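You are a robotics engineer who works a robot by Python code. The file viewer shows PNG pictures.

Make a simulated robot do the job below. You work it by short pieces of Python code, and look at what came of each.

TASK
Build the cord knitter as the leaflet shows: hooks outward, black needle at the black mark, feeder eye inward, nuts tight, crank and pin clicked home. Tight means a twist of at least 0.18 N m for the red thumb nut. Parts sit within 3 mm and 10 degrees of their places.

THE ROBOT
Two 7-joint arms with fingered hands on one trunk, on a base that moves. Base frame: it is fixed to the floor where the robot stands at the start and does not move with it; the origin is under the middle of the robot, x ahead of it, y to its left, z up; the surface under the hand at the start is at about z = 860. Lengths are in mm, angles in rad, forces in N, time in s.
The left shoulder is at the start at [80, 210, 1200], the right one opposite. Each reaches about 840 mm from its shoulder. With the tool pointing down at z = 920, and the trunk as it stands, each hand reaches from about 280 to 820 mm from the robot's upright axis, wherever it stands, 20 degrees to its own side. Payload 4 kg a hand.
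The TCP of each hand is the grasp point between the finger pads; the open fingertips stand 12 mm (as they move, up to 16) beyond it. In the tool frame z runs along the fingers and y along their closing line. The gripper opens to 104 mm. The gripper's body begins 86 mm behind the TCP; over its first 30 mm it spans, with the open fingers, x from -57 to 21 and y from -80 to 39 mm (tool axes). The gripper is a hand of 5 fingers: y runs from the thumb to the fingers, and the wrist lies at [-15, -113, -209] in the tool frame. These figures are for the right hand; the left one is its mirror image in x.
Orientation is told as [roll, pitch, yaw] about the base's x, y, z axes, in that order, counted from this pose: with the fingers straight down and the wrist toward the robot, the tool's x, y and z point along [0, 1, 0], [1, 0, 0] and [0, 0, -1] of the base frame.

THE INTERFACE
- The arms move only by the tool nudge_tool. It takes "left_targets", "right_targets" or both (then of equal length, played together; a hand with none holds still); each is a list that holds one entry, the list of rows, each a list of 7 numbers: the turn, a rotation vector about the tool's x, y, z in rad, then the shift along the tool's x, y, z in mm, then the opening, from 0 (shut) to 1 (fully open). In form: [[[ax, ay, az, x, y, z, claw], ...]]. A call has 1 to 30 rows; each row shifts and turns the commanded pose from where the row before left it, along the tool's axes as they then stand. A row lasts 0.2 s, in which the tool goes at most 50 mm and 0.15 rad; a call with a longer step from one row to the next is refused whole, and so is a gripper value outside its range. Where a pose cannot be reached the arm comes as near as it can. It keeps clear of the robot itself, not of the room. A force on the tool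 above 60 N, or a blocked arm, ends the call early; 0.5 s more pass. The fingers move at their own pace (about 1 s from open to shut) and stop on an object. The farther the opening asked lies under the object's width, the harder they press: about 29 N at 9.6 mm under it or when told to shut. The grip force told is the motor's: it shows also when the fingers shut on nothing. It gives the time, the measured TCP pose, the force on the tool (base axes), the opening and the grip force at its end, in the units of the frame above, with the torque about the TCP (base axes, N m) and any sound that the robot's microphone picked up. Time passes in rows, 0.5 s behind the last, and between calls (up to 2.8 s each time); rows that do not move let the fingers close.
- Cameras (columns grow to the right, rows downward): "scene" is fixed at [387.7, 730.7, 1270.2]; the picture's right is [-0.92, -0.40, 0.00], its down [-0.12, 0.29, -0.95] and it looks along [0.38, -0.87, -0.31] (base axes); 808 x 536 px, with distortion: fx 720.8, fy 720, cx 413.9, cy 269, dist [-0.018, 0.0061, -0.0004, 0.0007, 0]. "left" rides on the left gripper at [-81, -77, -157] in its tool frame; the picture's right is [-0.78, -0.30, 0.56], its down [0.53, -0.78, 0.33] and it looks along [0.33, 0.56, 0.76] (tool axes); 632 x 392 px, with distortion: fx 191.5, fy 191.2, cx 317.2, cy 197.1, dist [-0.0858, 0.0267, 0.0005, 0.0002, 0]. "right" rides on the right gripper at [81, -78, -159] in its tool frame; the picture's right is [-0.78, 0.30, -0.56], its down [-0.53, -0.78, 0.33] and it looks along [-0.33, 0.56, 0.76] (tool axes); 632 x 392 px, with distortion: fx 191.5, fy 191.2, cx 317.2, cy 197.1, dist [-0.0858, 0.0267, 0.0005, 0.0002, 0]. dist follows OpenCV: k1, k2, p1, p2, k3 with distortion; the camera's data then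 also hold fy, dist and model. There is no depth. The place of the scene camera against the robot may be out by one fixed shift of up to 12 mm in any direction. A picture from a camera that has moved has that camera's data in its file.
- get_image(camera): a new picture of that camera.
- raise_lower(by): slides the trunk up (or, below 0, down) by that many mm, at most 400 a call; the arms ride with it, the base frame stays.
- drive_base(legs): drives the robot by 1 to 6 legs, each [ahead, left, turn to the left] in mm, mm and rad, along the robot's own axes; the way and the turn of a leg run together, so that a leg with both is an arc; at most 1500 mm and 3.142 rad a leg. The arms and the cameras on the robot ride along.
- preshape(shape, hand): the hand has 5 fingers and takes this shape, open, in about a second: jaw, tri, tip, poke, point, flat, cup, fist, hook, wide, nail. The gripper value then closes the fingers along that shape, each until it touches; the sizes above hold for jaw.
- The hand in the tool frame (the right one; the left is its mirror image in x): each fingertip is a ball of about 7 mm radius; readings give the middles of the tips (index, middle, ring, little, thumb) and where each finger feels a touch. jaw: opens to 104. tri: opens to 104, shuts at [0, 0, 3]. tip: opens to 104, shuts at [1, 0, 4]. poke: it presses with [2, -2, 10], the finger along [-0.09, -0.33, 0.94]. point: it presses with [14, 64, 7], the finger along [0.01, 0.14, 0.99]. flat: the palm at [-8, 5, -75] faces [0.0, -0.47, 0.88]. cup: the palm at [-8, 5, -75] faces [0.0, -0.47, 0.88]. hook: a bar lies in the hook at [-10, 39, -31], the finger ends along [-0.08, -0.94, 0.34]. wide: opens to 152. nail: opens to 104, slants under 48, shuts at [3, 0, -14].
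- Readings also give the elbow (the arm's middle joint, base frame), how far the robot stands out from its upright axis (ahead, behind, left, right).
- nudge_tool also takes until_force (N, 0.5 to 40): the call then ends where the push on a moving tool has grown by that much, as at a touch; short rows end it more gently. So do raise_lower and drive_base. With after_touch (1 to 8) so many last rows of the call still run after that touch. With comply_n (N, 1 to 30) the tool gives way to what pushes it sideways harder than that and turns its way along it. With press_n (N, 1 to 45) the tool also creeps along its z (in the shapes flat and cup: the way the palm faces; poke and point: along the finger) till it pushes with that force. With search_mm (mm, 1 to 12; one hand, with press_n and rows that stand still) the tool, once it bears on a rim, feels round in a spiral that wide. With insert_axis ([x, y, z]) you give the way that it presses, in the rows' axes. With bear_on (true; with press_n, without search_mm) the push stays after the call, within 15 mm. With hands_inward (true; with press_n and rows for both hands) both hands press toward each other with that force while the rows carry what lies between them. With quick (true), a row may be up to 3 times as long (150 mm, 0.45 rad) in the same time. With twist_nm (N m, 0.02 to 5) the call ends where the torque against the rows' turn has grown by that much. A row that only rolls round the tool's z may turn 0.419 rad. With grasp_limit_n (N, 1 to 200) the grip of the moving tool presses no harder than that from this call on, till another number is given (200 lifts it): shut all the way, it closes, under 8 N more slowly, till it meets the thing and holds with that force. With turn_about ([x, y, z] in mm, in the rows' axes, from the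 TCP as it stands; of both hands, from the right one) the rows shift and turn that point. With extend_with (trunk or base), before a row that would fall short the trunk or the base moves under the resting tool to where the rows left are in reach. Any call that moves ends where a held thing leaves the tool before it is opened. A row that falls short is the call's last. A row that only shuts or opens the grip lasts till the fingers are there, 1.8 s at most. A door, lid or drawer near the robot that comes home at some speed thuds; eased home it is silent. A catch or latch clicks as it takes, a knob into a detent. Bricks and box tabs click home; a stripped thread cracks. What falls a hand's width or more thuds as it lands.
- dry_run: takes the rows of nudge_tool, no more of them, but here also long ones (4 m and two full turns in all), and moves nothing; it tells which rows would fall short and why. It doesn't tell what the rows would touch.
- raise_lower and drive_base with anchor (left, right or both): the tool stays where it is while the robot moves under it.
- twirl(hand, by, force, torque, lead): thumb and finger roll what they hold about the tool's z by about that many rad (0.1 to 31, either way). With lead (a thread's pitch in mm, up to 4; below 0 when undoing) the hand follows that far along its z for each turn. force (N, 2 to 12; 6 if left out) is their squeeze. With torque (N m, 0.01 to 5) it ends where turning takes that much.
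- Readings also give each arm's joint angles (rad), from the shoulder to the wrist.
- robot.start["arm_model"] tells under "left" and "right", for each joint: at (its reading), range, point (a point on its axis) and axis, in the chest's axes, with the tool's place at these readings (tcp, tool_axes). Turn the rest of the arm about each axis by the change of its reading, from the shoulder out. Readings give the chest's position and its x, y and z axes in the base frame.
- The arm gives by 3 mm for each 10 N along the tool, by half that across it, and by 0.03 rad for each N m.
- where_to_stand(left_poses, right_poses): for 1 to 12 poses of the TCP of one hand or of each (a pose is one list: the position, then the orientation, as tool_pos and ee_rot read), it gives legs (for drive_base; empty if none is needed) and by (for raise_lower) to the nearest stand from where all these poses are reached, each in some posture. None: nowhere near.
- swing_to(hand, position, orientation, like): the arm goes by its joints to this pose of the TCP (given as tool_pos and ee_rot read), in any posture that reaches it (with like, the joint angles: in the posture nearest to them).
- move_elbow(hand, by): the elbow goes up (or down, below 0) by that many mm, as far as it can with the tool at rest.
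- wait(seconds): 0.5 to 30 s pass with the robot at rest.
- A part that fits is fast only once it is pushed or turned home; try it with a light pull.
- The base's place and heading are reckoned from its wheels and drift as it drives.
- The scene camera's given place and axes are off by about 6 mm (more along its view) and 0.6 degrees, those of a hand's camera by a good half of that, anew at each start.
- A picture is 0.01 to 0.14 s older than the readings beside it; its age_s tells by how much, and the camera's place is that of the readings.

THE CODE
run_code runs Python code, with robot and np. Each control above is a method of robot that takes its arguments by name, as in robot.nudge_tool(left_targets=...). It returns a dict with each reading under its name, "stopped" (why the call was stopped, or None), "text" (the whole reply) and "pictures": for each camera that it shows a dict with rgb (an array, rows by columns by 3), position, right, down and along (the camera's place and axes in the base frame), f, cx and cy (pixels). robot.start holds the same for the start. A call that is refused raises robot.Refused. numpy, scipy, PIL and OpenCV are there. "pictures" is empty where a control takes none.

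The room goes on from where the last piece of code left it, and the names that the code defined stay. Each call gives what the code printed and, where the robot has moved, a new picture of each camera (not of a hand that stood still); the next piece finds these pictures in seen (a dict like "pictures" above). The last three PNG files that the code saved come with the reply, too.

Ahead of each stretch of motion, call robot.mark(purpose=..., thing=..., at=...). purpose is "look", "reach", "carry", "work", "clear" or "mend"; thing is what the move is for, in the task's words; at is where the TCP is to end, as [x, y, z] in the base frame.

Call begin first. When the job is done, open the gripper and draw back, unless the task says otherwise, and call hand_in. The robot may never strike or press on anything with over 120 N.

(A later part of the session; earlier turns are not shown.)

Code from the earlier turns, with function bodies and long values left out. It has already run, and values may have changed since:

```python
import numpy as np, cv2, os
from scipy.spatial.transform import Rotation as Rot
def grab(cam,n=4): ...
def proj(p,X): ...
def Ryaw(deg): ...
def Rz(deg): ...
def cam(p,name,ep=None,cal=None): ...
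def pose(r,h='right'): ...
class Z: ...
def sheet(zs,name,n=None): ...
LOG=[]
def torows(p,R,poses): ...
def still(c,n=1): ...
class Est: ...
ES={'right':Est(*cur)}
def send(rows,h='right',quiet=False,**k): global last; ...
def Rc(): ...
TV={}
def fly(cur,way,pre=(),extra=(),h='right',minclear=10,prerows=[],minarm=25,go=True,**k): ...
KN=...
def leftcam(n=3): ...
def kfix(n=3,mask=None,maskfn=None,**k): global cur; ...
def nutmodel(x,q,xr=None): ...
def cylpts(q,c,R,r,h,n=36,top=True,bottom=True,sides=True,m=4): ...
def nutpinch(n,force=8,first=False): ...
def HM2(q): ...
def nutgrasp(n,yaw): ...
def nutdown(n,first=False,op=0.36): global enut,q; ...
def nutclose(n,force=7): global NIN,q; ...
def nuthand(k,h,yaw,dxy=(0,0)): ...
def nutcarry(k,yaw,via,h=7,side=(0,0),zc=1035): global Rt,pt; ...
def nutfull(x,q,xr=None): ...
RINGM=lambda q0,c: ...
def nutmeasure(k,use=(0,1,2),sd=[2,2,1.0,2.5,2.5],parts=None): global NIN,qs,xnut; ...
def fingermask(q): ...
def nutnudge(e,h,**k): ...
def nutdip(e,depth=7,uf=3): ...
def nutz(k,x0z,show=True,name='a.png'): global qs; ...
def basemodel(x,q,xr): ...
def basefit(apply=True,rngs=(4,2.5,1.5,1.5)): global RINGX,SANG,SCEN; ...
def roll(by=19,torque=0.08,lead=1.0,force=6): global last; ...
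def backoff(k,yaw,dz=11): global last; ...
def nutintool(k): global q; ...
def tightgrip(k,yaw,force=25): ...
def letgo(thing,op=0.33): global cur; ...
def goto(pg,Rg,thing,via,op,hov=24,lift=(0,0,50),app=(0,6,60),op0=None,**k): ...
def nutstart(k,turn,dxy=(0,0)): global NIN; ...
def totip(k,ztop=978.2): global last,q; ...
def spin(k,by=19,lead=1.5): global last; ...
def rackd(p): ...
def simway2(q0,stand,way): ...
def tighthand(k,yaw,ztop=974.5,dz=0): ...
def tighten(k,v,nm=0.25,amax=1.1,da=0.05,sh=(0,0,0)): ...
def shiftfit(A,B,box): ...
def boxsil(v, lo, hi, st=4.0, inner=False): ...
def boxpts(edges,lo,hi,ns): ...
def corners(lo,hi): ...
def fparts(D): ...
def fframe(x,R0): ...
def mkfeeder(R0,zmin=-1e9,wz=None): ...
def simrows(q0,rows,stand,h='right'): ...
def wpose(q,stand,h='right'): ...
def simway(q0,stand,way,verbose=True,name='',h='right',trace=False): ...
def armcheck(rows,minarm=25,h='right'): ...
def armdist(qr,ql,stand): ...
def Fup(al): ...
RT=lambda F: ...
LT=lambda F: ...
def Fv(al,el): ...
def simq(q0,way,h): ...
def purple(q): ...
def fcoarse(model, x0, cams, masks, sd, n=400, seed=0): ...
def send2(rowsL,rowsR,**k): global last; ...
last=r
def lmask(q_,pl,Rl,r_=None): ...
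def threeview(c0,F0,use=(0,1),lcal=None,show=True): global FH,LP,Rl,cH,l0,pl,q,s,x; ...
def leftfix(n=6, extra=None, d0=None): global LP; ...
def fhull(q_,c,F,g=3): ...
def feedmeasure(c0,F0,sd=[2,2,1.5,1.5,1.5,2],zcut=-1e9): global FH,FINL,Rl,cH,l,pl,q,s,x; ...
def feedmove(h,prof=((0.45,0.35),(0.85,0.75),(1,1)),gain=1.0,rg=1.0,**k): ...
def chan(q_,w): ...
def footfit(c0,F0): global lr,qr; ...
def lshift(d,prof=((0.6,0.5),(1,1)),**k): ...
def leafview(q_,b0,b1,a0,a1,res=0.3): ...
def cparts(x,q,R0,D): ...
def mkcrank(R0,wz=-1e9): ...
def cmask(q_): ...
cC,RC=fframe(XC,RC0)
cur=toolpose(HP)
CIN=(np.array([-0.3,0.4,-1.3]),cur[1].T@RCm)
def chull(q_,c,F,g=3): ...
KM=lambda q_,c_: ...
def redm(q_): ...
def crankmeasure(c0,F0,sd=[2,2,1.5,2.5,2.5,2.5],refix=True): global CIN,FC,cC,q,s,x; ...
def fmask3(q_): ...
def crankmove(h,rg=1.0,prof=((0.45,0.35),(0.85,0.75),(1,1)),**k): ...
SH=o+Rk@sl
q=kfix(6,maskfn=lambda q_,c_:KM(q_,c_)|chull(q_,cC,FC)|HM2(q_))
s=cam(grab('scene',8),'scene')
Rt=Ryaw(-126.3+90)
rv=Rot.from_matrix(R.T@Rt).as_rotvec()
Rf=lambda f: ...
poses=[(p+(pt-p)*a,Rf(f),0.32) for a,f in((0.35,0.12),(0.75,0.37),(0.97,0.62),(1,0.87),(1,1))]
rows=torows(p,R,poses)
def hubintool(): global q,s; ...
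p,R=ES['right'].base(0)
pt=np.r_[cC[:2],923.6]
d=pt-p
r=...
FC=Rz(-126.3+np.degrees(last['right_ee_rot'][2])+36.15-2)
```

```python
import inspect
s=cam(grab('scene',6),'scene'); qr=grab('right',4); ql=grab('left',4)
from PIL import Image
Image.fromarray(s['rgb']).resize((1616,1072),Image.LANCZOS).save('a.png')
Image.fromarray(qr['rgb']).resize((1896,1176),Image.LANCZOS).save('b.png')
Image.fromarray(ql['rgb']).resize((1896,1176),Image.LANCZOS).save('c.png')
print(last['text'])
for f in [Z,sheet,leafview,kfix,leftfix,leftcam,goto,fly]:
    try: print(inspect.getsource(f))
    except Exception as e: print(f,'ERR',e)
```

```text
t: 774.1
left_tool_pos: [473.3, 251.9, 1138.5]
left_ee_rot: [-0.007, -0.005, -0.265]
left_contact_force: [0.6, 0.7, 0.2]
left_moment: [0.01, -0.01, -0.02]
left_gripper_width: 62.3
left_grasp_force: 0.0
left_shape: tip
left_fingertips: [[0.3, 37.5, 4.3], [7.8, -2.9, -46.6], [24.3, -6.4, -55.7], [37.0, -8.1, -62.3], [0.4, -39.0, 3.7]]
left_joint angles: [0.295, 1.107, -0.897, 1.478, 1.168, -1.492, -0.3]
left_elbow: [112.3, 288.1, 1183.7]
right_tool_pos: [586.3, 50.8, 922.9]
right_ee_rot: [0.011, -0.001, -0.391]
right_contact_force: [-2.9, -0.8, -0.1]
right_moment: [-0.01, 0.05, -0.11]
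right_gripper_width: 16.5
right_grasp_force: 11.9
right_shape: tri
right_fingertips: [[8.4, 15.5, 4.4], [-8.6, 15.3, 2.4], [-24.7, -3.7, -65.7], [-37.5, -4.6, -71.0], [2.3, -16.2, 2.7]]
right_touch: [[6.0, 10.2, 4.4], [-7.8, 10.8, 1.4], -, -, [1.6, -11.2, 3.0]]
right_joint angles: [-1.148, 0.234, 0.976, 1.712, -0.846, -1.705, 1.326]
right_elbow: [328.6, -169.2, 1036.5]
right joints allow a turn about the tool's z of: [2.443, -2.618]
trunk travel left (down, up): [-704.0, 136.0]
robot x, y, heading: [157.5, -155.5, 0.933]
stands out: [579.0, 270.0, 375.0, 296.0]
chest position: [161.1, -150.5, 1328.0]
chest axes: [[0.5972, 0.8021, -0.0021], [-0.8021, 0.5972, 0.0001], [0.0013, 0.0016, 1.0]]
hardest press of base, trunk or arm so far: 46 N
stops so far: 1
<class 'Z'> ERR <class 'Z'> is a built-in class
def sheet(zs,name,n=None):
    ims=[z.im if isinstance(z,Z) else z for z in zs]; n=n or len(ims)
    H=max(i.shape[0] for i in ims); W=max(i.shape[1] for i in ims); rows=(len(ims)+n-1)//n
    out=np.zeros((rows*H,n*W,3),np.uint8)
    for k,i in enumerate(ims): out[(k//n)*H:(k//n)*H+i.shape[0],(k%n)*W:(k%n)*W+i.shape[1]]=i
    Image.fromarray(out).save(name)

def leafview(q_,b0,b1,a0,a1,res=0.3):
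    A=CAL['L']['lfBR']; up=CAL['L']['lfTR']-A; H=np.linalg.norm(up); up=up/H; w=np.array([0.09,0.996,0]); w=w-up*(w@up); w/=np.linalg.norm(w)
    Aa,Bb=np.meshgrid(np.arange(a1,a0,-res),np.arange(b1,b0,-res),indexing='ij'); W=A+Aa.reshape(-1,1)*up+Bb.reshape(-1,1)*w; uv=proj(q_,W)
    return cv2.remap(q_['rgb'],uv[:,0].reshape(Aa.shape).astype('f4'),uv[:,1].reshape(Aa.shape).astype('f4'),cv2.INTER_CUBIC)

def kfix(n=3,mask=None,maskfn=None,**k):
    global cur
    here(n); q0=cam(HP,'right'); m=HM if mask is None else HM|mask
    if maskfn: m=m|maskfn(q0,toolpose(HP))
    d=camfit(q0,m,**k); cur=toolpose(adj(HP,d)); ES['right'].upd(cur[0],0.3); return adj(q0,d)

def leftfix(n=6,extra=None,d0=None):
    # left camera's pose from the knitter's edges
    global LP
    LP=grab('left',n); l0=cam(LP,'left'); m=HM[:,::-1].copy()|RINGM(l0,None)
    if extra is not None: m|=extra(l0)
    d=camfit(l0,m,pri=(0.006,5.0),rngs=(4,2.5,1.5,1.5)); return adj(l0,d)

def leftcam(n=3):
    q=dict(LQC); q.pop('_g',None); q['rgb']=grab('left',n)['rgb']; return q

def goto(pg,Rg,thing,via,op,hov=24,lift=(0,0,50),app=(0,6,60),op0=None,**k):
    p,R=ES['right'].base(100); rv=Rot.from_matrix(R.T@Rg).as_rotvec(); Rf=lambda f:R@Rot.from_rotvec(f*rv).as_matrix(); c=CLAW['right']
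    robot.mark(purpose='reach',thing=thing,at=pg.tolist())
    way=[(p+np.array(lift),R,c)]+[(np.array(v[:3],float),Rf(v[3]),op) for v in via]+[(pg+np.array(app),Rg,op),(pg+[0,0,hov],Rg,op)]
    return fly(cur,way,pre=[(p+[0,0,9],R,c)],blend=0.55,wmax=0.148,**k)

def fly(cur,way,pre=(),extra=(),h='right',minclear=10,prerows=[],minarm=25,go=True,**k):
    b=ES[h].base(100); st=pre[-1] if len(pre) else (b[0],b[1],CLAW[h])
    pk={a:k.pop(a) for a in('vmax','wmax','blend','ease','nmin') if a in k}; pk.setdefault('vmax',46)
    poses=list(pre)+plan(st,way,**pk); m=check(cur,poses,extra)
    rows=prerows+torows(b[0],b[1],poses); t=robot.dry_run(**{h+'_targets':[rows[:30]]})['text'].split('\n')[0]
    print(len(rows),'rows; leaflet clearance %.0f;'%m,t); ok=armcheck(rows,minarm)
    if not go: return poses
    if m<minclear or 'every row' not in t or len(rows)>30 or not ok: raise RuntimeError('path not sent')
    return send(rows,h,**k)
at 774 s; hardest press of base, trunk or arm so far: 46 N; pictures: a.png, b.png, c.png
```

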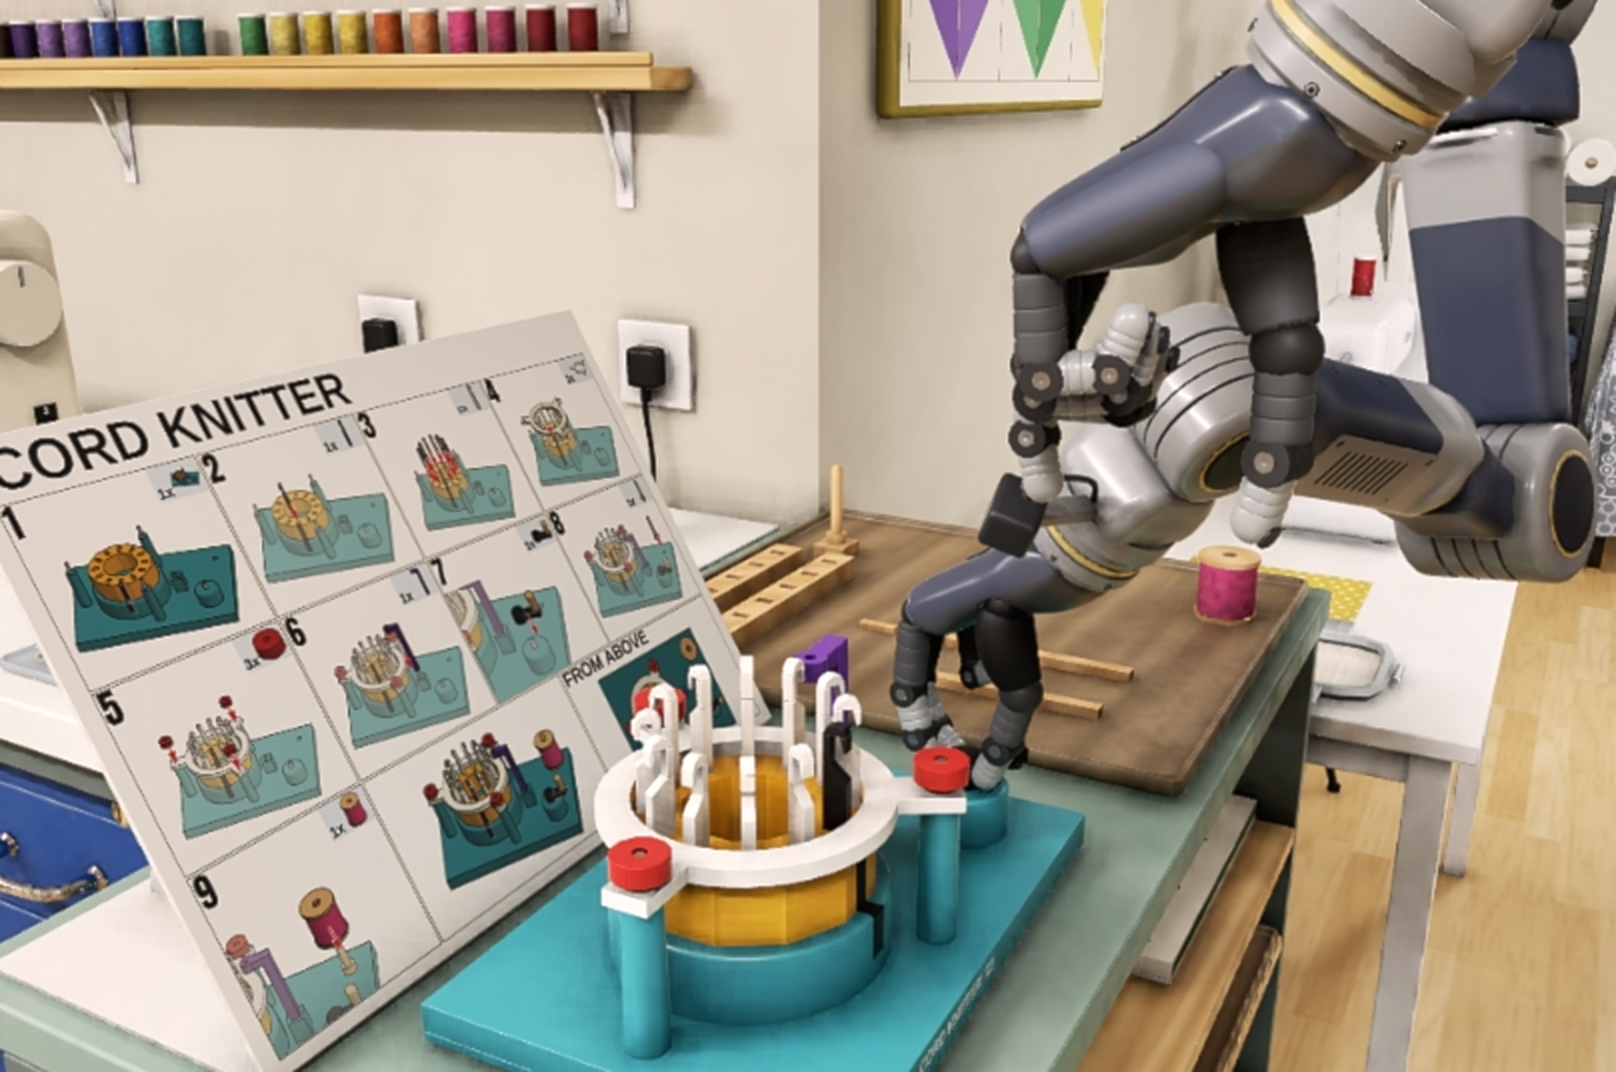

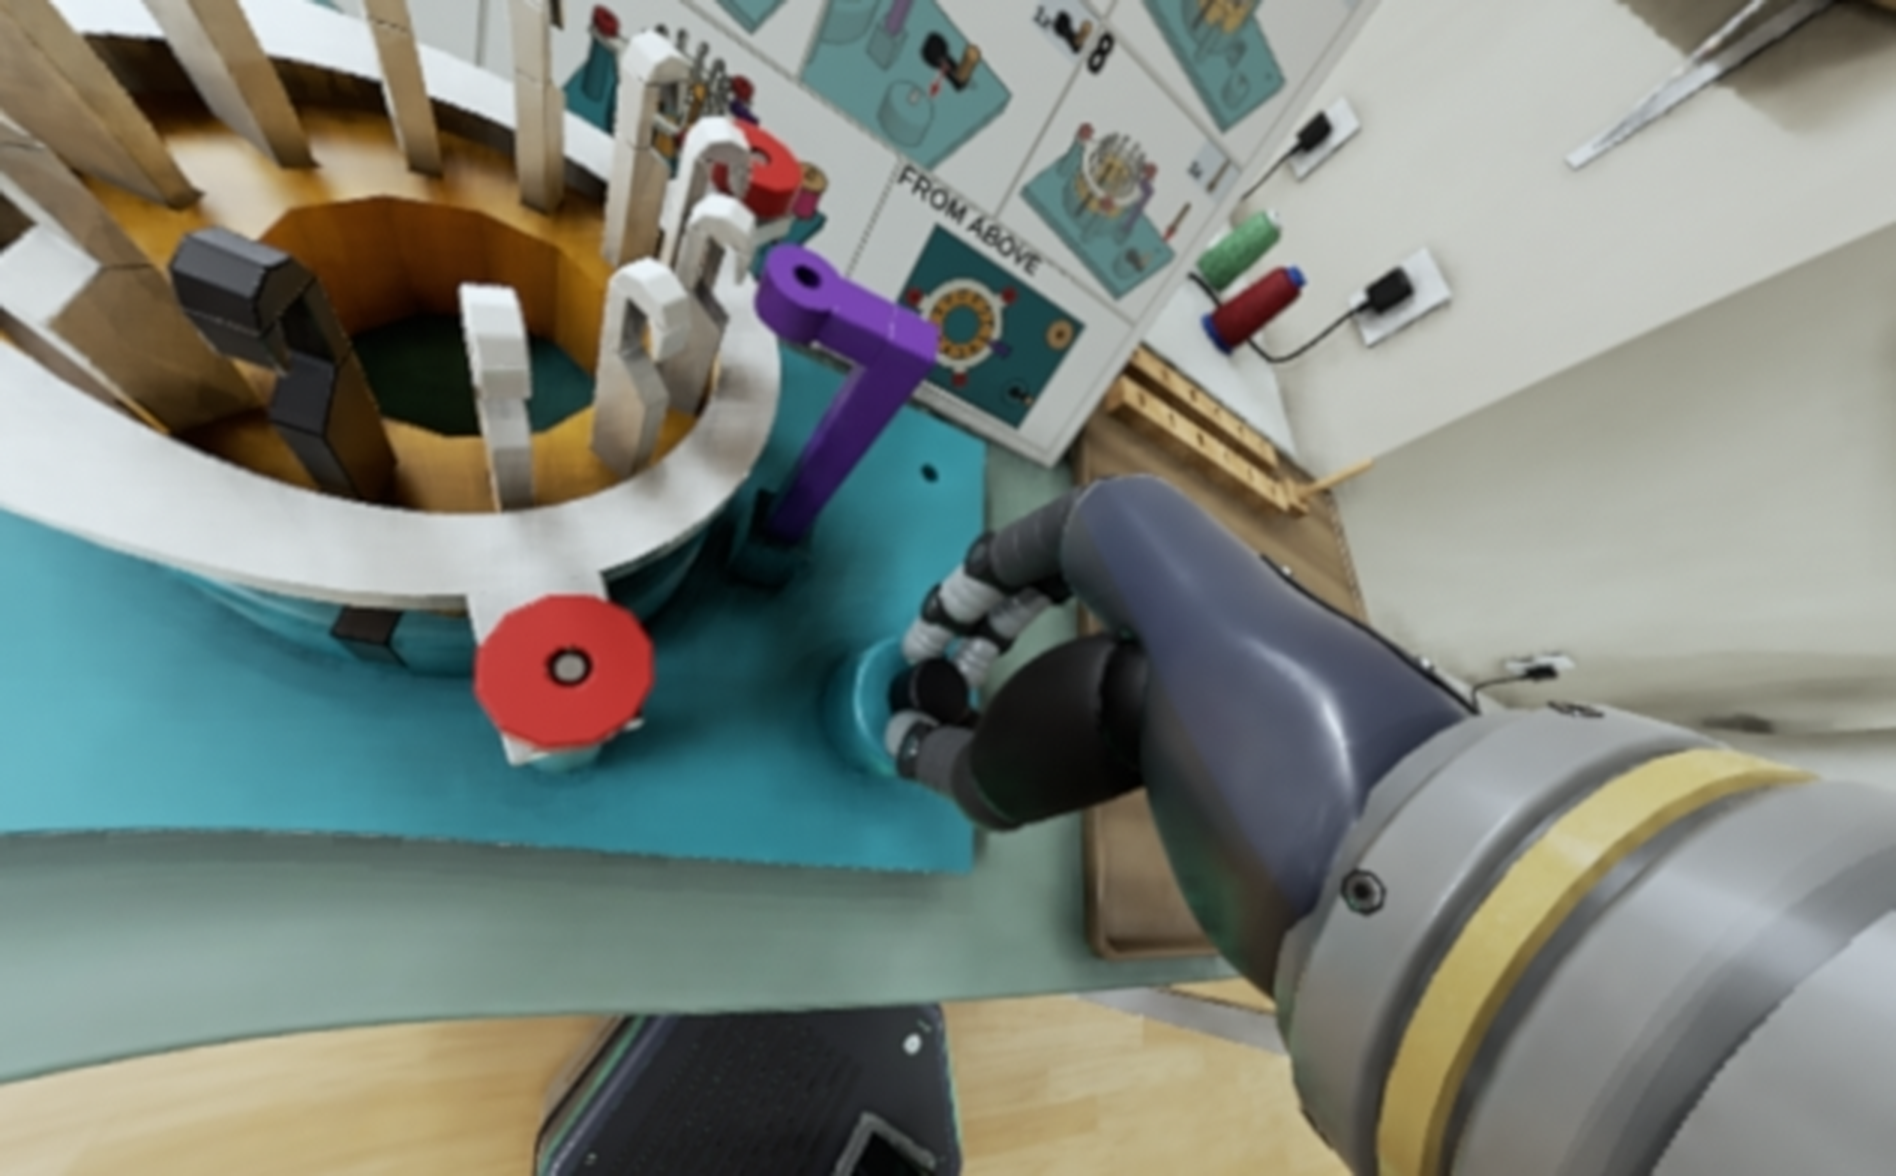

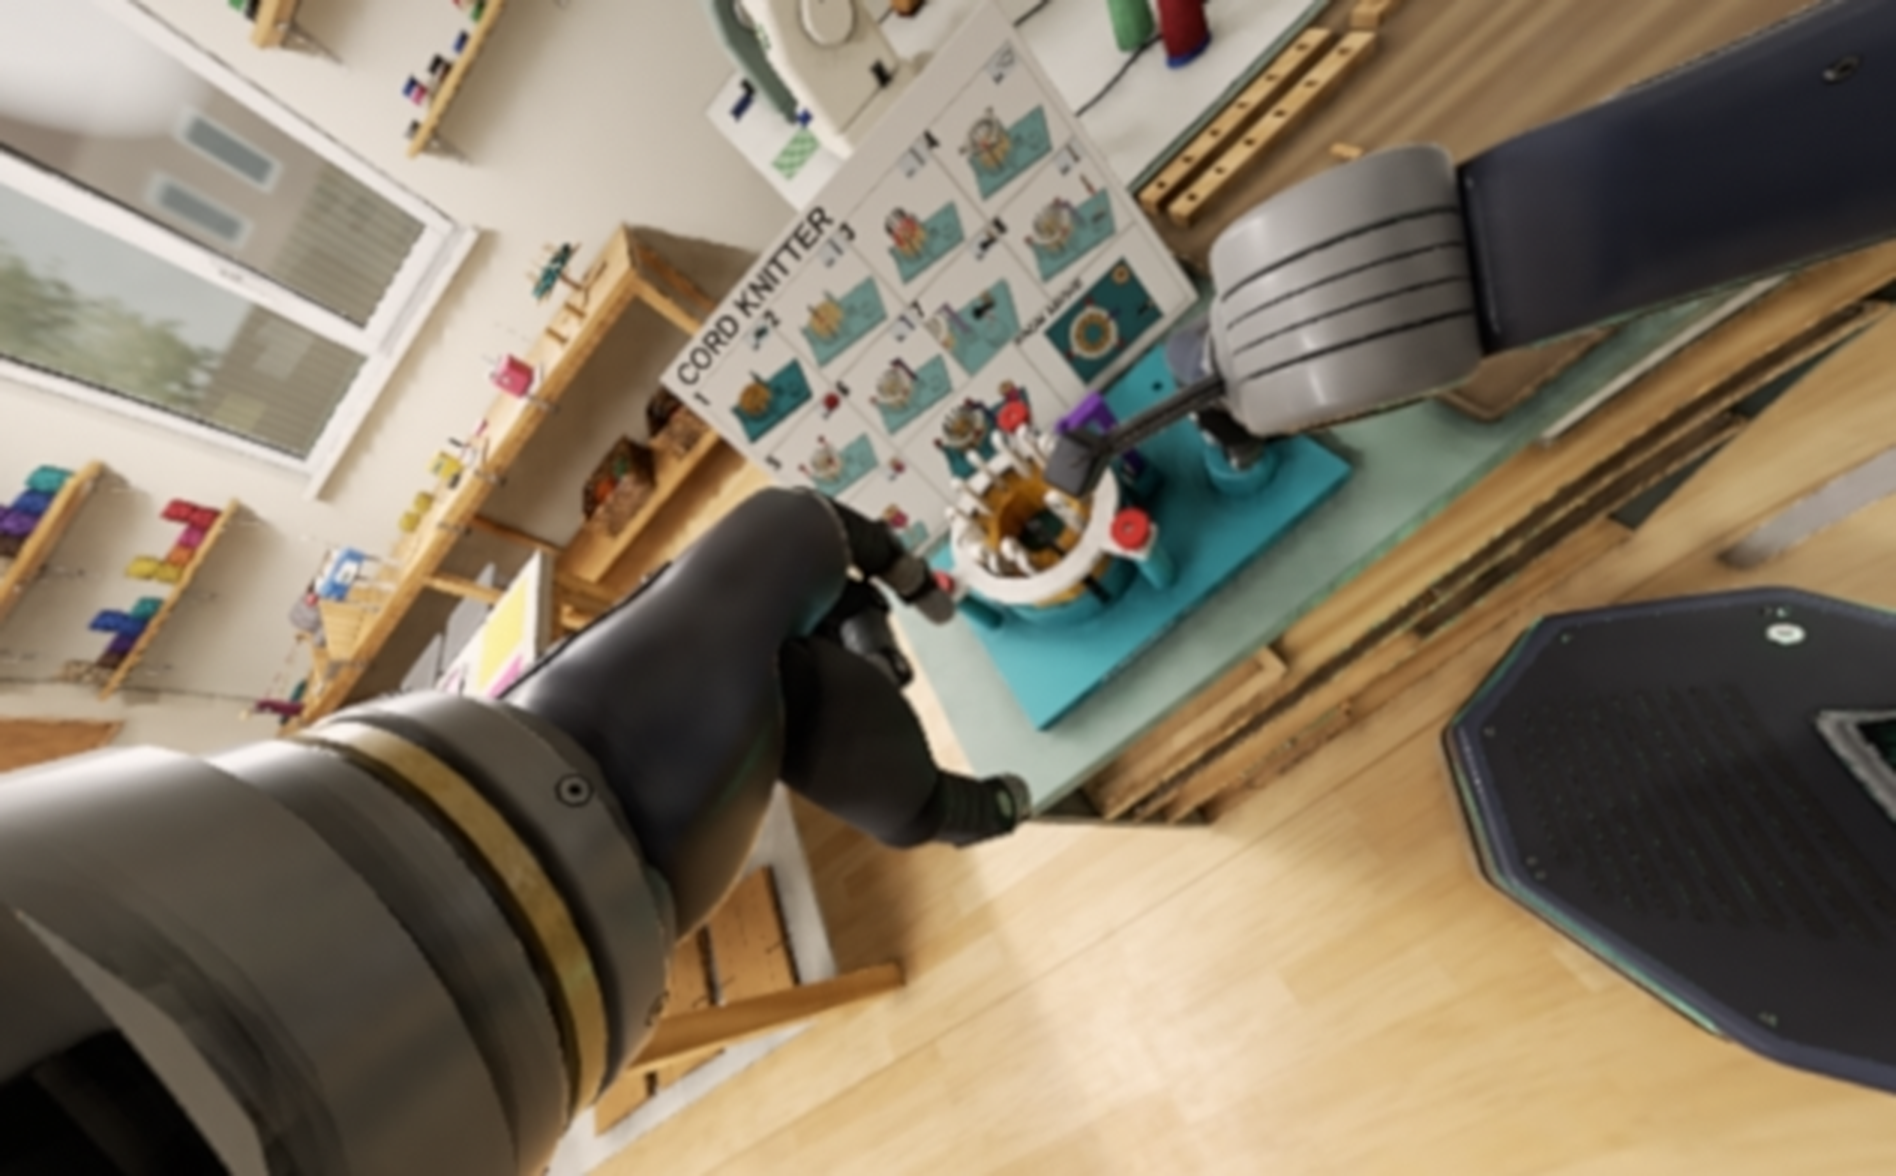

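```python
for rows,k,r in LOG[-10:]:
    print('--- rows',len(rows),np.round(np.sum(np.array(rows)[:,:6],0),3),rows[-1][6],k)
    print({a:r.get(a) for a in('t','stopped','heard','right_tool_pos','right_ee_rot','right_contact_force','right_moment','right_gripper_width','right_grasp_force','right_fingertips','right_touch')})
    ex=[l for l in r['text'].split('\n') if not any(l.startswith(x) for x in('t:','left','right','trunk','robot x','stands','chest','hardest','stops'))]; print(ex)
```

```text
--- rows 3 [ 0.04  0.02  0.01  0.63 -2.73  4.37] 0.0 {}
{'t': 757.6, 'stopped': None, 'heard': None, 'right_tool_pos': [587.1, 50.3, 938.6], 'right_ee_rot': [-0.036, 0.041, -0.1], 'right_contact_force': [-0.6, 0.5, -0.4], 'right_moment': [0.04, 0.05, 0.02], 'right_gripper_width': 15.3, 'right_grasp_force': 17.6, 'right_fingertips': [[7.8, 14.0, 3.6], [-9.1, 14.9, 4.1], [-25.2, -3.7, -66.7], [-37.0, -6.2, -71.3], [0.3, -15.3, 3.0]], 'right_touch': [[6.3, 9.4, 2.8], [-6.8, 11.3, 2.8], None, None, [-0.2, -10.9, 2.4]]}
[]
--- rows 7 [ 0.    0.    0.    0.21  0.97 14.47] 0.0 {'until_force': 3}
{'t': 759.5, 'stopped': "stopped in row 7 (right hand): the force on the tool changed by as much as was asked; the commanded pose now lies on the row's line, as far along as the tool got", 'heard': None, 'right_tool_pos': [586.7, 50.9, 929.6], 'right_ee_rot': [-0.033, 0.036, -0.098], 'right_contact_force': [2.7, 2.4, -0.2], 'right_moment': [0.0, -0.04, -0.01], 'right_gripper_width': 15.6, 'right_grasp_force': 18.0, 'right_fingertips': [[7.8, 14.0, 3.6], [-10.6, 15.1, 4.1], [-25.2, -3.7, -66.7], [-37.0, -6.2, -71.3], [0.3, -15.3, 3.0]], 'right_touch': [[6.1, 10.7, 2.5], [-7.6, 10.8, 2.2], None, None, [-1.4, -10.1, 2.2]]}
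["stopped in row 7 (right hand): the force on the tool changed by as much as was asked; the commanded pose now lies on the row's line, as far along as the tool got"]
--- rows 9 [ 0.    0.    0.    1.11  1.12 13.44] 0.0 {'until_force': 20, 'grasp_limit_n': 25}
{'t': 761.5, 'stopped': None, 'heard': 'snap', 'right_tool_pos': [587.8, 51.7, 920.9], 'right_ee_rot': [-0.033, 0.034, -0.097], 'right_contact_force': [3.3, 2.5, 13.6], 'right_moment': [-0.09, -0.13, 0.02], 'right_gripper_width': 16.1, 'right_grasp_force': 25.3, 'right_fingertips': [[7.6, 12.6, 3.1], [-13.5, 12.3, 1.7], [-25.2, -3.7, -66.7], [-37.0, -6.2, -71.3], [0.2, -15.0, 1.8]], 'right_touch': [[7.2, 9.8, 2.9], [-14.1, 9.0, 5.5], None, None, [-1.0, -11.4, 1.7]]}
['heard: snap']
--- rows 5 [ 0.    0.    0.    0.07  0.11 -5.21] 0.0 {}
{'t': 763.0, 'stopped': None, 'heard': None, 'right_tool_pos': [589.3, 47.0, 921.9], 'right_ee_rot': [-0.041, 0.039, -0.105], 'right_contact_force': [0.5, -5.3, 2.6], 'right_moment': [0.04, -0.16, -0.06], 'right_gripper_width': 12.7, 'right_grasp_force': 24.8, 'right_fingertips': [[7.6, 12.6, 3.1], [-9.5, 9.8, 2.3], [-25.2, -3.7, -66.7], [-37.0, -6.2, -71.3], [-9.0, -11.6, 1.5]], 'right_touch': [[8.0, 9.8, 4.9], [-5.6, 7.6, 6.6], None, None, [-6.2, -8.8, 1.2]]}
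[]
--- rows 10 [ 0.    0.    0.   -0.17 -0.17 -4.99] 0.0 {'until_force': 5.109999999999999}
{'t': 765.1, 'stopped': "stopped in row 8 (right hand): the force on the tool changed by as much as was asked; the commanded pose now lies on the row's line, as far along as the tool got", 'heard': 'pop', 'right_tool_pos': [587.1, 43.1, 922.1], 'right_ee_rot': [-0.046, 0.046, -0.103], 'right_contact_force': [-7.3, -12.7, 5.7], 'right_moment': [0.0, 0.02, 0.11], 'right_gripper_width': 11.9, 'right_grasp_force': 25.0, 'right_fingertips': [[8.1, 16.5, 3.4], [-8.4, 6.3, 0.4], [-25.2, -3.7, -66.7], [-37.0, -6.2, -71.3], [2.5, -14.7, 2.9]], 'right_touch': [[8.4, 12.1, 4.1], [-4.0, 3.1, 2.1], None, None, [4.1, -10.9, 3.3]]}
['heard: pop', "stopped in row 8 (right hand): the force on the tool changed by as much as was asked; the commanded pose now lies on the row's line, as far along as the tool got"]
--- rows 1 [0. 0. 0. 0. 0. 0.] 0.32 {}
{'t': 768.2, 'stopped': None, 'heard': 'snap', 'right_tool_pos': [585.8, 40.9, 923.0], 'right_ee_rot': [-0.053, 0.045, -0.102], 'right_contact_force': [-0.2, -0.2, -0.4], 'right_moment': [0.0, 0.03, 0.0], 'right_gripper_width': 33.3, 'right_grasp_force': 0.1, 'right_fingertips': [[7.9, 23.6, 4.0], [-8.9, 23.1, 4.4], [-25.3, -5.9, -57.3], [-36.9, -8.7, -63.0], [-0.5, -24.8, 2.8]], 'right_touch': None}
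['heard: snap']
--- rows 5 [-0.03  0.06  0.53  8.6  -0.08 -1.48] 0.32 {}
{'t': 770.2, 'stopped': None, 'heard': None, 'right_tool_pos': [587.7, 59.6, 922.2], 'right_ee_rot': [0.015, 0.001, -0.631], 'right_contact_force': [1.6, -0.2, 2.4], 'right_moment': [-0.07, -0.06, 0.01], 'right_gripper_width': 33.7, 'right_grasp_force': 0.0, 'right_fingertips': [[9.9, 24.6, 3.2], [-7.9, 23.8, 3.9], [-25.1, -7.0, -55.7], [-37.8, -9.1, -61.0], [-0.5, -24.8, 2.8]], 'right_touch': [None, [-12.9, 22.5, 11.0], None, None, None]}
[]
--- rows 3 [ 0.    0.    0.   -7.64  5.1  -1.76] 0.32 {}
{'t': 771.0, 'stopped': None, 'heard': None, 'right_tool_pos': [588.7, 50.0, 923.3], 'right_ee_rot': [0.015, 0.003, -0.631], 'right_contact_force': [-0.8, -0.8, 0.1], 'right_moment': [-0.02, 0.01, 0.02], 'right_gripper_width': 33.4, 'right_grasp_force': 0.1, 'right_fingertips': [[9.9, 24.6, 3.2], [-8.1, 24.1, 4.7], [-25.1, -7.0, -55.7], [-37.8, -9.1, -61.0], [-0.5, -24.8, 2.8]], 'right_touch': None}
[]
--- rows 2 [0. 0. 0. 0. 0. 0.] 0.0 {'grasp_limit_n': 12}
{'t': 772.9, 'stopped': None, 'heard': None, 'right_tool_pos': [588.6, 50.0, 923.1], 'right_ee_rot': [0.014, 0.003, -0.631], 'right_contact_force': [-1.8, 1.5, 0.7], 'right_moment': [0.03, 0.04, -0.04], 'right_gripper_width': 16.3, 'right_grasp_force': 12.3, 'right_fingertips': [[9.7, 13.7, 3.5], [-8.6, 15.3, 2.4], [-25.1, -7.5, -62.3], [-36.3, -7.8, -68.3], [0.6, -16.5, 3.3]], 'right_touch': [[6.8, 10.2, 3.0], [-6.3, 10.1, 1.5], None, None, [-0.8, -11.7, 2.9]]}
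[]
--- rows 4 [ 0.    0.   -0.24  0.    0.    0.  ] 0.0 {'twist_nm': 0.15, 'turn_about': [-0.2, -0.5, 0.0]}
{'t': 774.1, 'stopped': None, 'heard': None, 'right_tool_pos': [586.3, 50.8, 922.9], 'right_ee_rot': [0.011, -0.001, -0.391], 'right_contact_force': [-2.9, -0.8, -0.1], 'right_moment': [-0.01, 0.05, -0.11], 'right_gripper_width': 16.5, 'right_grasp_force': 11.9, 'right_fingertips': [[8.4, 15.5, 4.4], [-8.6, 15.3, 2.4], [-24.7, -3.7, -65.7], [-37.5, -4.6, -71.0], [2.3, -16.2, 2.7]], 'right_touch': [[6.0, 10.2, 4.4], [-7.8, 10.8, 1.4], None, None, [1.6, -11.2, 3.0]]}
[]
at 774 s; hardest press of base, trunk or arm so far: 46 N; pictures: none, as the robot has not moved
```

```python
R=Rc(); p=cur[0]; ax=R.T@(np.array([SH[0],SH[1],p[2]])-p); print(ax)
robot.mark(purpose='mend',thing='crank',at=p.tolist())
r=send([[0,0,-0.06,0,0,0,0.0]]*5,twist_nm=0.17,grasp_limit_n=18,turn_about=[float(ax[0]),float(ax[1]),0.0]); print(r.get('heard'),r.get('right_touch'),r['right_fingertips'])
q=kfix(6,maskfn=lambda q_,c_:KM(q_,c_)|chull(q_,cC,FC)|HM2(q_),verbose=False); s=cam(grab('scene',6),'scene')
def cdraw(z,a,col):
    u=np.array([np.cos(np.radians(a)),np.sin(np.radians(a)),0]); n=np.array([-u[1],u[0],0]); c=np.array([SH[0],SH[1],924.8])
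    for sg in(1,-1): z.line([c+9*u+6*sg*n-[0,0,3],c+39*u+6*sg*n-[0,0,3]],col)
    z.circ(c+32*u+[0,0,25.3],7,col)
```

```text
[-0.34  0.82 -0.  ]
t 775.5 stop None pos [586.   50.7 924.7] rpy [ 0.97 -0.06 -5.16] F [-0.9, 2.5, 0.9] M [0.04, 0.0, -0.02] w 14.6 g 17.8 elbow [357.0, -218.6, 1027.8] q [-1.194, 0.056, 0.944, 1.829, -0.656, -1.609, 1.159] tips [8.9, 13.4, 4.2] [-1.8, -14.6, 3.0] {'right_touch': [[6.1, 9.9, 4.6], [-7.8, 12.1, 3.3], None, None, [-0.9, -10.1, 3.0]], "right joints allow a turn about the tool's z of": [2.793, -2.443], 'heard': 'pop', 'hardest press of base, trunk or arm so far': '46 N', 'stops so far': 1}
pop [[6.1, 9.9, 4.6], [-7.8, 12.1, 3.3], None, None, [-0.9, -10.1, 3.0]] [[8.9, 13.4, 4.2], [-8.0, 15.5, 4.6], [-24.7, -3.7, -65.7], [-37.5, -4.6, -71.0], [-1.8, -14.6, 3.0]]
at 775 s; hardest press of base, trunk or arm so far: 46 N; pictures: scene, right
```

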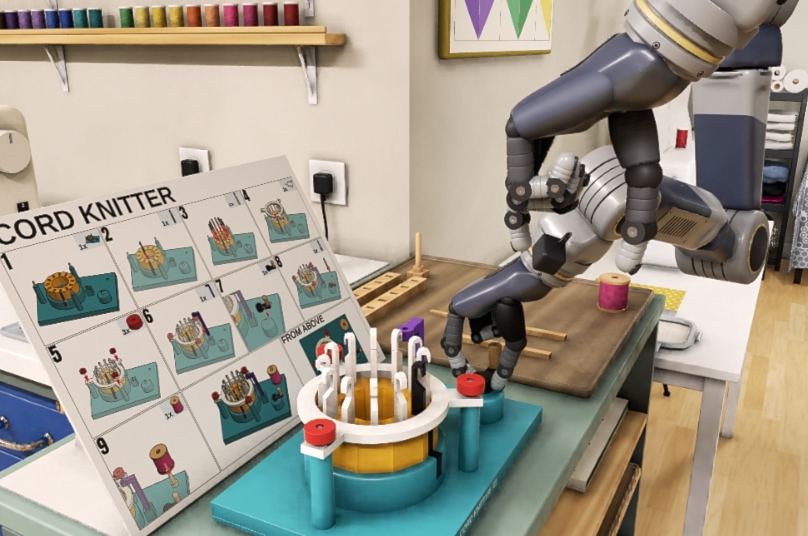

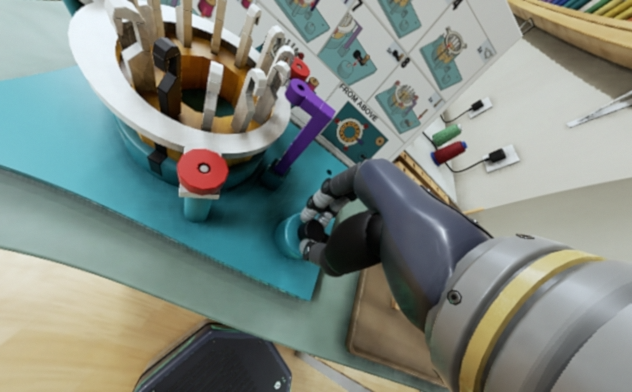

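```python
zs=[]
for p_,hf,sc in((s,40,10),(q,40,10)):
    z=Z(p_,np.array([SH[0],SH[1]-12,930.]),hf,sc,1.3); zs.append(Z(p_,np.array([SH[0],SH[1]-12,930.]),hf,sc,1.3))
    cdraw(z,-95,(0,255,0)); cdraw(z,-110,(255,255,0)); z.circ([SH[0],SH[1],924.8],11,(255,0,255)); zs.append(z)
sheet(zs,'a.png',2); print(cur)
```

```text
(array([586.7 ,  51.7 , 924.93]), array([[ 0.09,  1.  ,  0.  ],
       [ 1.  , -0.09,  0.01],
       [ 0.01,  0.  , -1.  ]]))
at 775 s; hardest press of base, trunk or arm so far: 46 N; pictures: a.png
```

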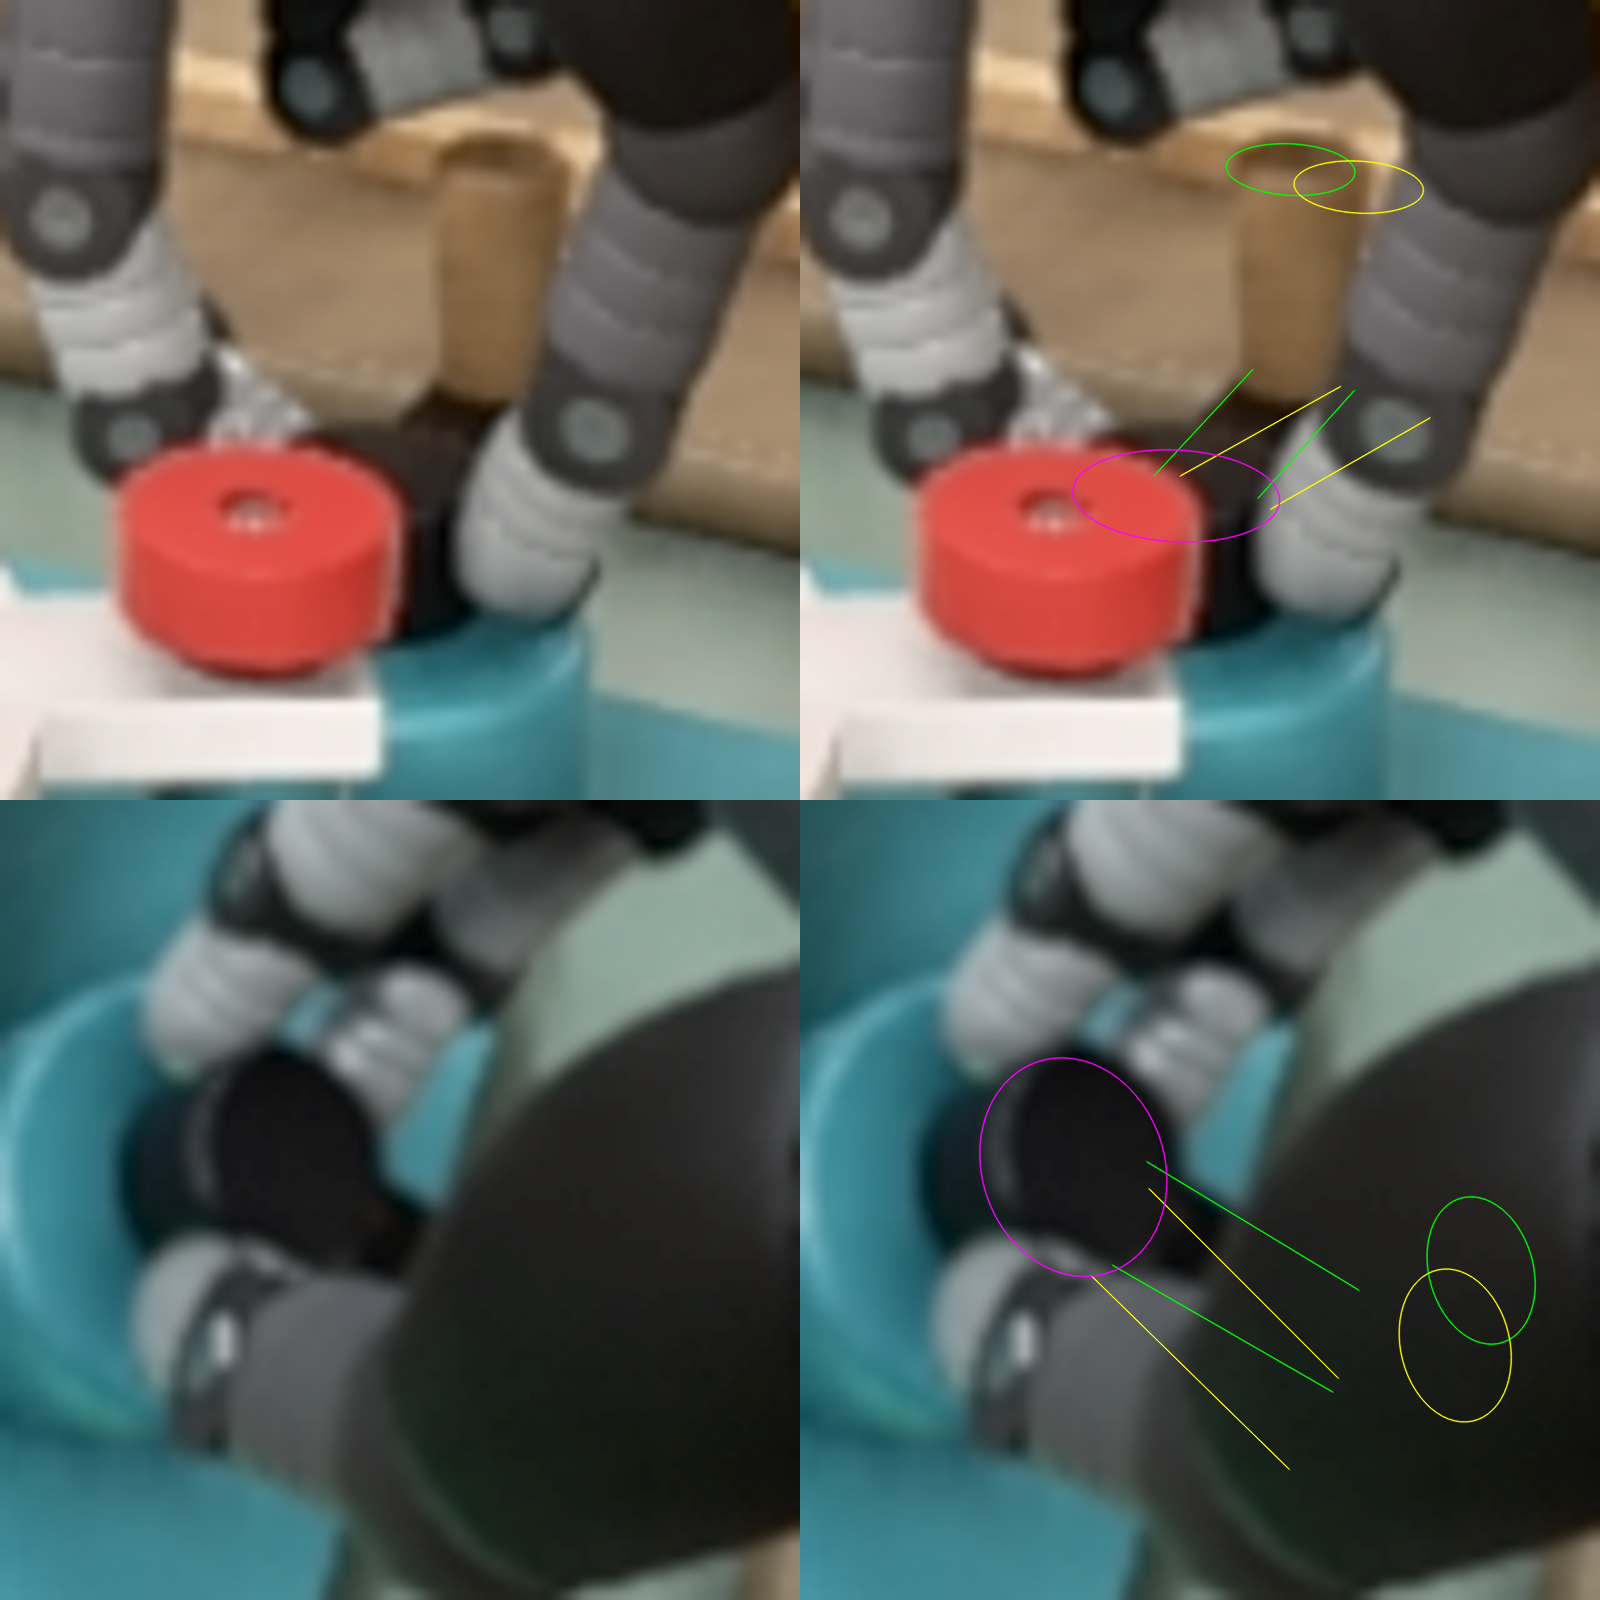

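```python
R=Rc(); p=cur[0]
robot.mark(purpose='work',thing='crank',at=(p+[0,0,-3]).tolist())
d=R.T@np.array([0,0.2,-1.0]); dz=R.T@np.array([0,0,-1.0])
rows=[[0,0,-0.018,*map(float,d),0.0]]*2+[[0,0,0,*map(float,dz),0.0]]*4
r=send(rows,until_force=11); print(r.get('heard'),r.get('right_touch'),r['right_fingertips'])
s=cam(grab('scene',6),'scene'); q=kfix(6,maskfn=lambda q_,c_:KM(q_,c_)|chull(q_,cC,FC)|HM2(q_),verbose=False)
zs=[]
for p_,hf,sc in((s,40,10),(q,40,10)):
    z=Z(p_,np.array([SH[0],SH[1]-12,930.]),hf,sc,1.3)
    cdraw(z,-95,(0,255,0)); z.circ([SH[0],SH[1],924.8],11,(255,0,255)); zs.append(z)
sheet(zs,'a.png',2); print(cur)
```

```text
t 777.5 stop stopped in row 6 (right hand): the force on the tool changed by as much as was asked; the commanded pose now lies on the row's line, as far along as the tool got pos [587.1  51.2 922.4] rpy [ 1.03 -0.17 -3.27] F [-3.0, -0.2, 1.3] M [0.0, -0.01, 0.08] w 14.7 g 18.3 elbow [365.0, -223.2, 1028.6] q [-1.192, 0.037, 0.937, 1.833, -0.632, -1.587, 1.147] tips [8.9, 13.4, 4.2] [-1.9, -15.6, 2.9] {'right_touch': [[4.8, 10.5, 2.7], [-6.7, 11.2, 2.4], None, None, [0.3, -10.8, 1.7]], "right joints allow a turn about the tool's z of": [2.793, -2.269], 'heard': 'snap', 'hardest press of base, trunk or arm so far': '46 N', 'stops so far': 1, 'stopped in row 6 (right hand)': "the force on the tool changed by as much as was asked; the commanded pose now lies on the row's line, as far along as the tool got"}
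snap [[4.8, 10.5, 2.7], [-6.7, 11.2, 2.4], None, None, [0.3, -10.8, 1.7]] [[8.9, 13.4, 4.2], [-9.5, 14.8, 3.0], [-24.7, -3.7, -65.7], [-37.5, -4.6, -71.0], [-1.9, -15.6, 2.9]]
(array([586.76,  52.  , 922.55]), array([[ 0.06,  1.  ,  0.  ],
       [ 1.  , -0.06,  0.02],
       [ 0.02,  0.  , -1.  ]]))
at 778 s; hardest press of base, trunk or arm so far: 46 N; pictures: scene, a.png
```

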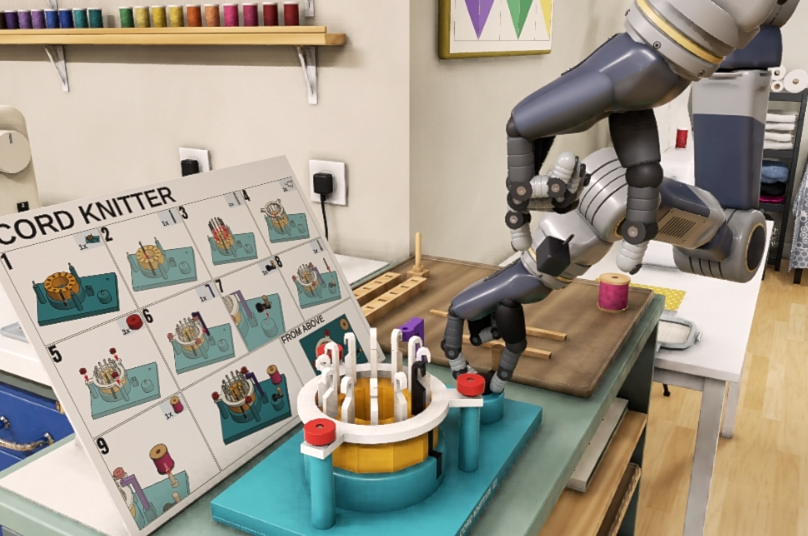

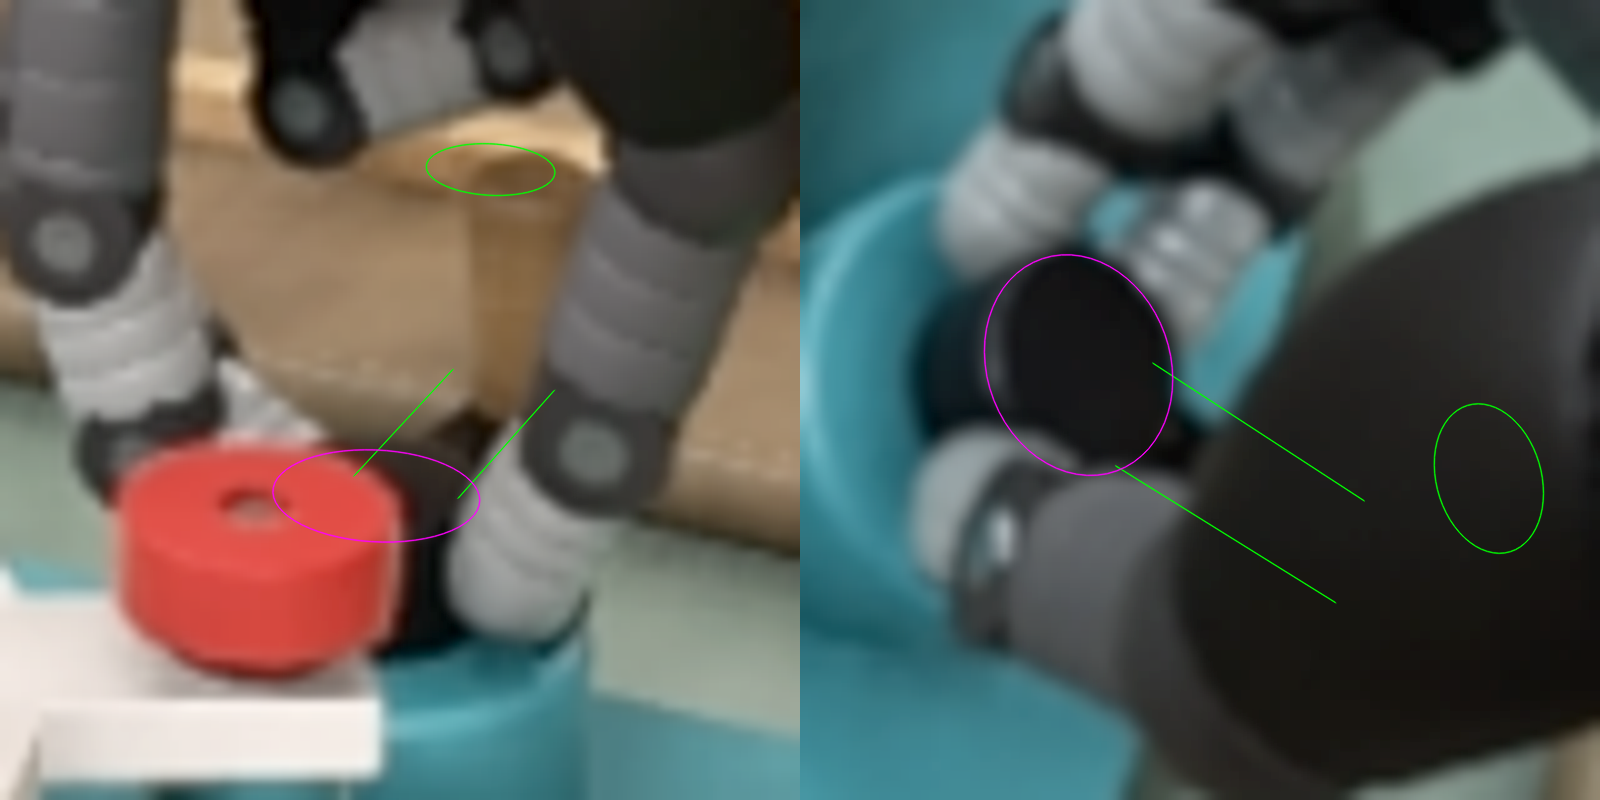

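```python
from scipy.ndimage import map_coordinates
def handleang(s,zlist=np.arange(930,947,1.0),side=1):
    # angle of the crank's handle from its left edge in the scene picture
    out=[]
    g=s['rgb'].astype(float); ch=g[...,0]*0.2+g[...,1]*0.3+g[...,2]*0.5
    A=np.arange(-125,-70,0.25); sc=np.zeros(len(A))
    for z in zlist:
        rr=6+(z-921.8)/28.3
        for i,a in enumerate(A):
            c=np.array([SH[0]+32*np.cos(np.radians(a)),SH[1]+32*np.sin(np.radians(a)),z]); d=c-s['position']; n=np.array([-d[1],d[0],0]); n/=np.linalg.norm(n)
            u=proj(s,[c+side*(rr+0.6)*n,c+side*(rr-0.6)*n]); v=map_coordinates(ch,[u[:,1],u[:,0]],order=3,prefilter=False); sc[i]+=v[0]-v[1]
    return A[np.argmax(sc)],sc.max()/len(zlist)
print(handleang(s)); print(KN if 'KN' in globals() else None)
Image.fromarray(leafview(cam(TV['F5p'][0],'right') if isinstance(TV['F5p'],tuple) else q,0,130,0,110,0.12)).save('a.png')
print(type(TV['F5p']),list(TV.keys()))
```

```text
(np.float64(-104.25), np.float64(14.24583793782748))
{'cx': np.float64(650.0971289612041), 'cy': np.float64(189.1724539697972), 'ang': np.float64(84.9383821368368), 'zp': 882.2502095394145, 'u0': -190.19483429655037, 'u1': 110.19544329266537, 'v0': -105.18373112794872, 'v1': 104.79074900765917, 'sx': -87.85934634467472, 'sy': -0.033528161748351826, 'sz': 910.1133633771617, 'so': 11.181853066729165, 'si': 6.060976594206302, 'bx': -144.23793993684222, 'by': 49.640757058862405, 'bz': 909.5019748758266, 'br': 23.012341646354034, 'px': -157.87859091006595, 'py': -70.03063417003803, 'pr': 4.3591807455827905, 'zt': 952.4980550024919, 'rp': 8.88283770831417, 'shx': np.float64(-144.94299636382084), 'shy': np.float64(49.83688895610992)}
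<class 'dict'> ['F5h', 'F5p', 's11', 's11scene', 'ringh', 'up', 'ringh2', 'ringover', 'miss', 'nut3h', 'nut3d', 'nut2h', 'nut2d', 'k1end', 'fh', 'fd', 'ckh', 'ckd']
at 778 s; hardest press of base, trunk or arm so far: 46 N; pictures: a.png
```

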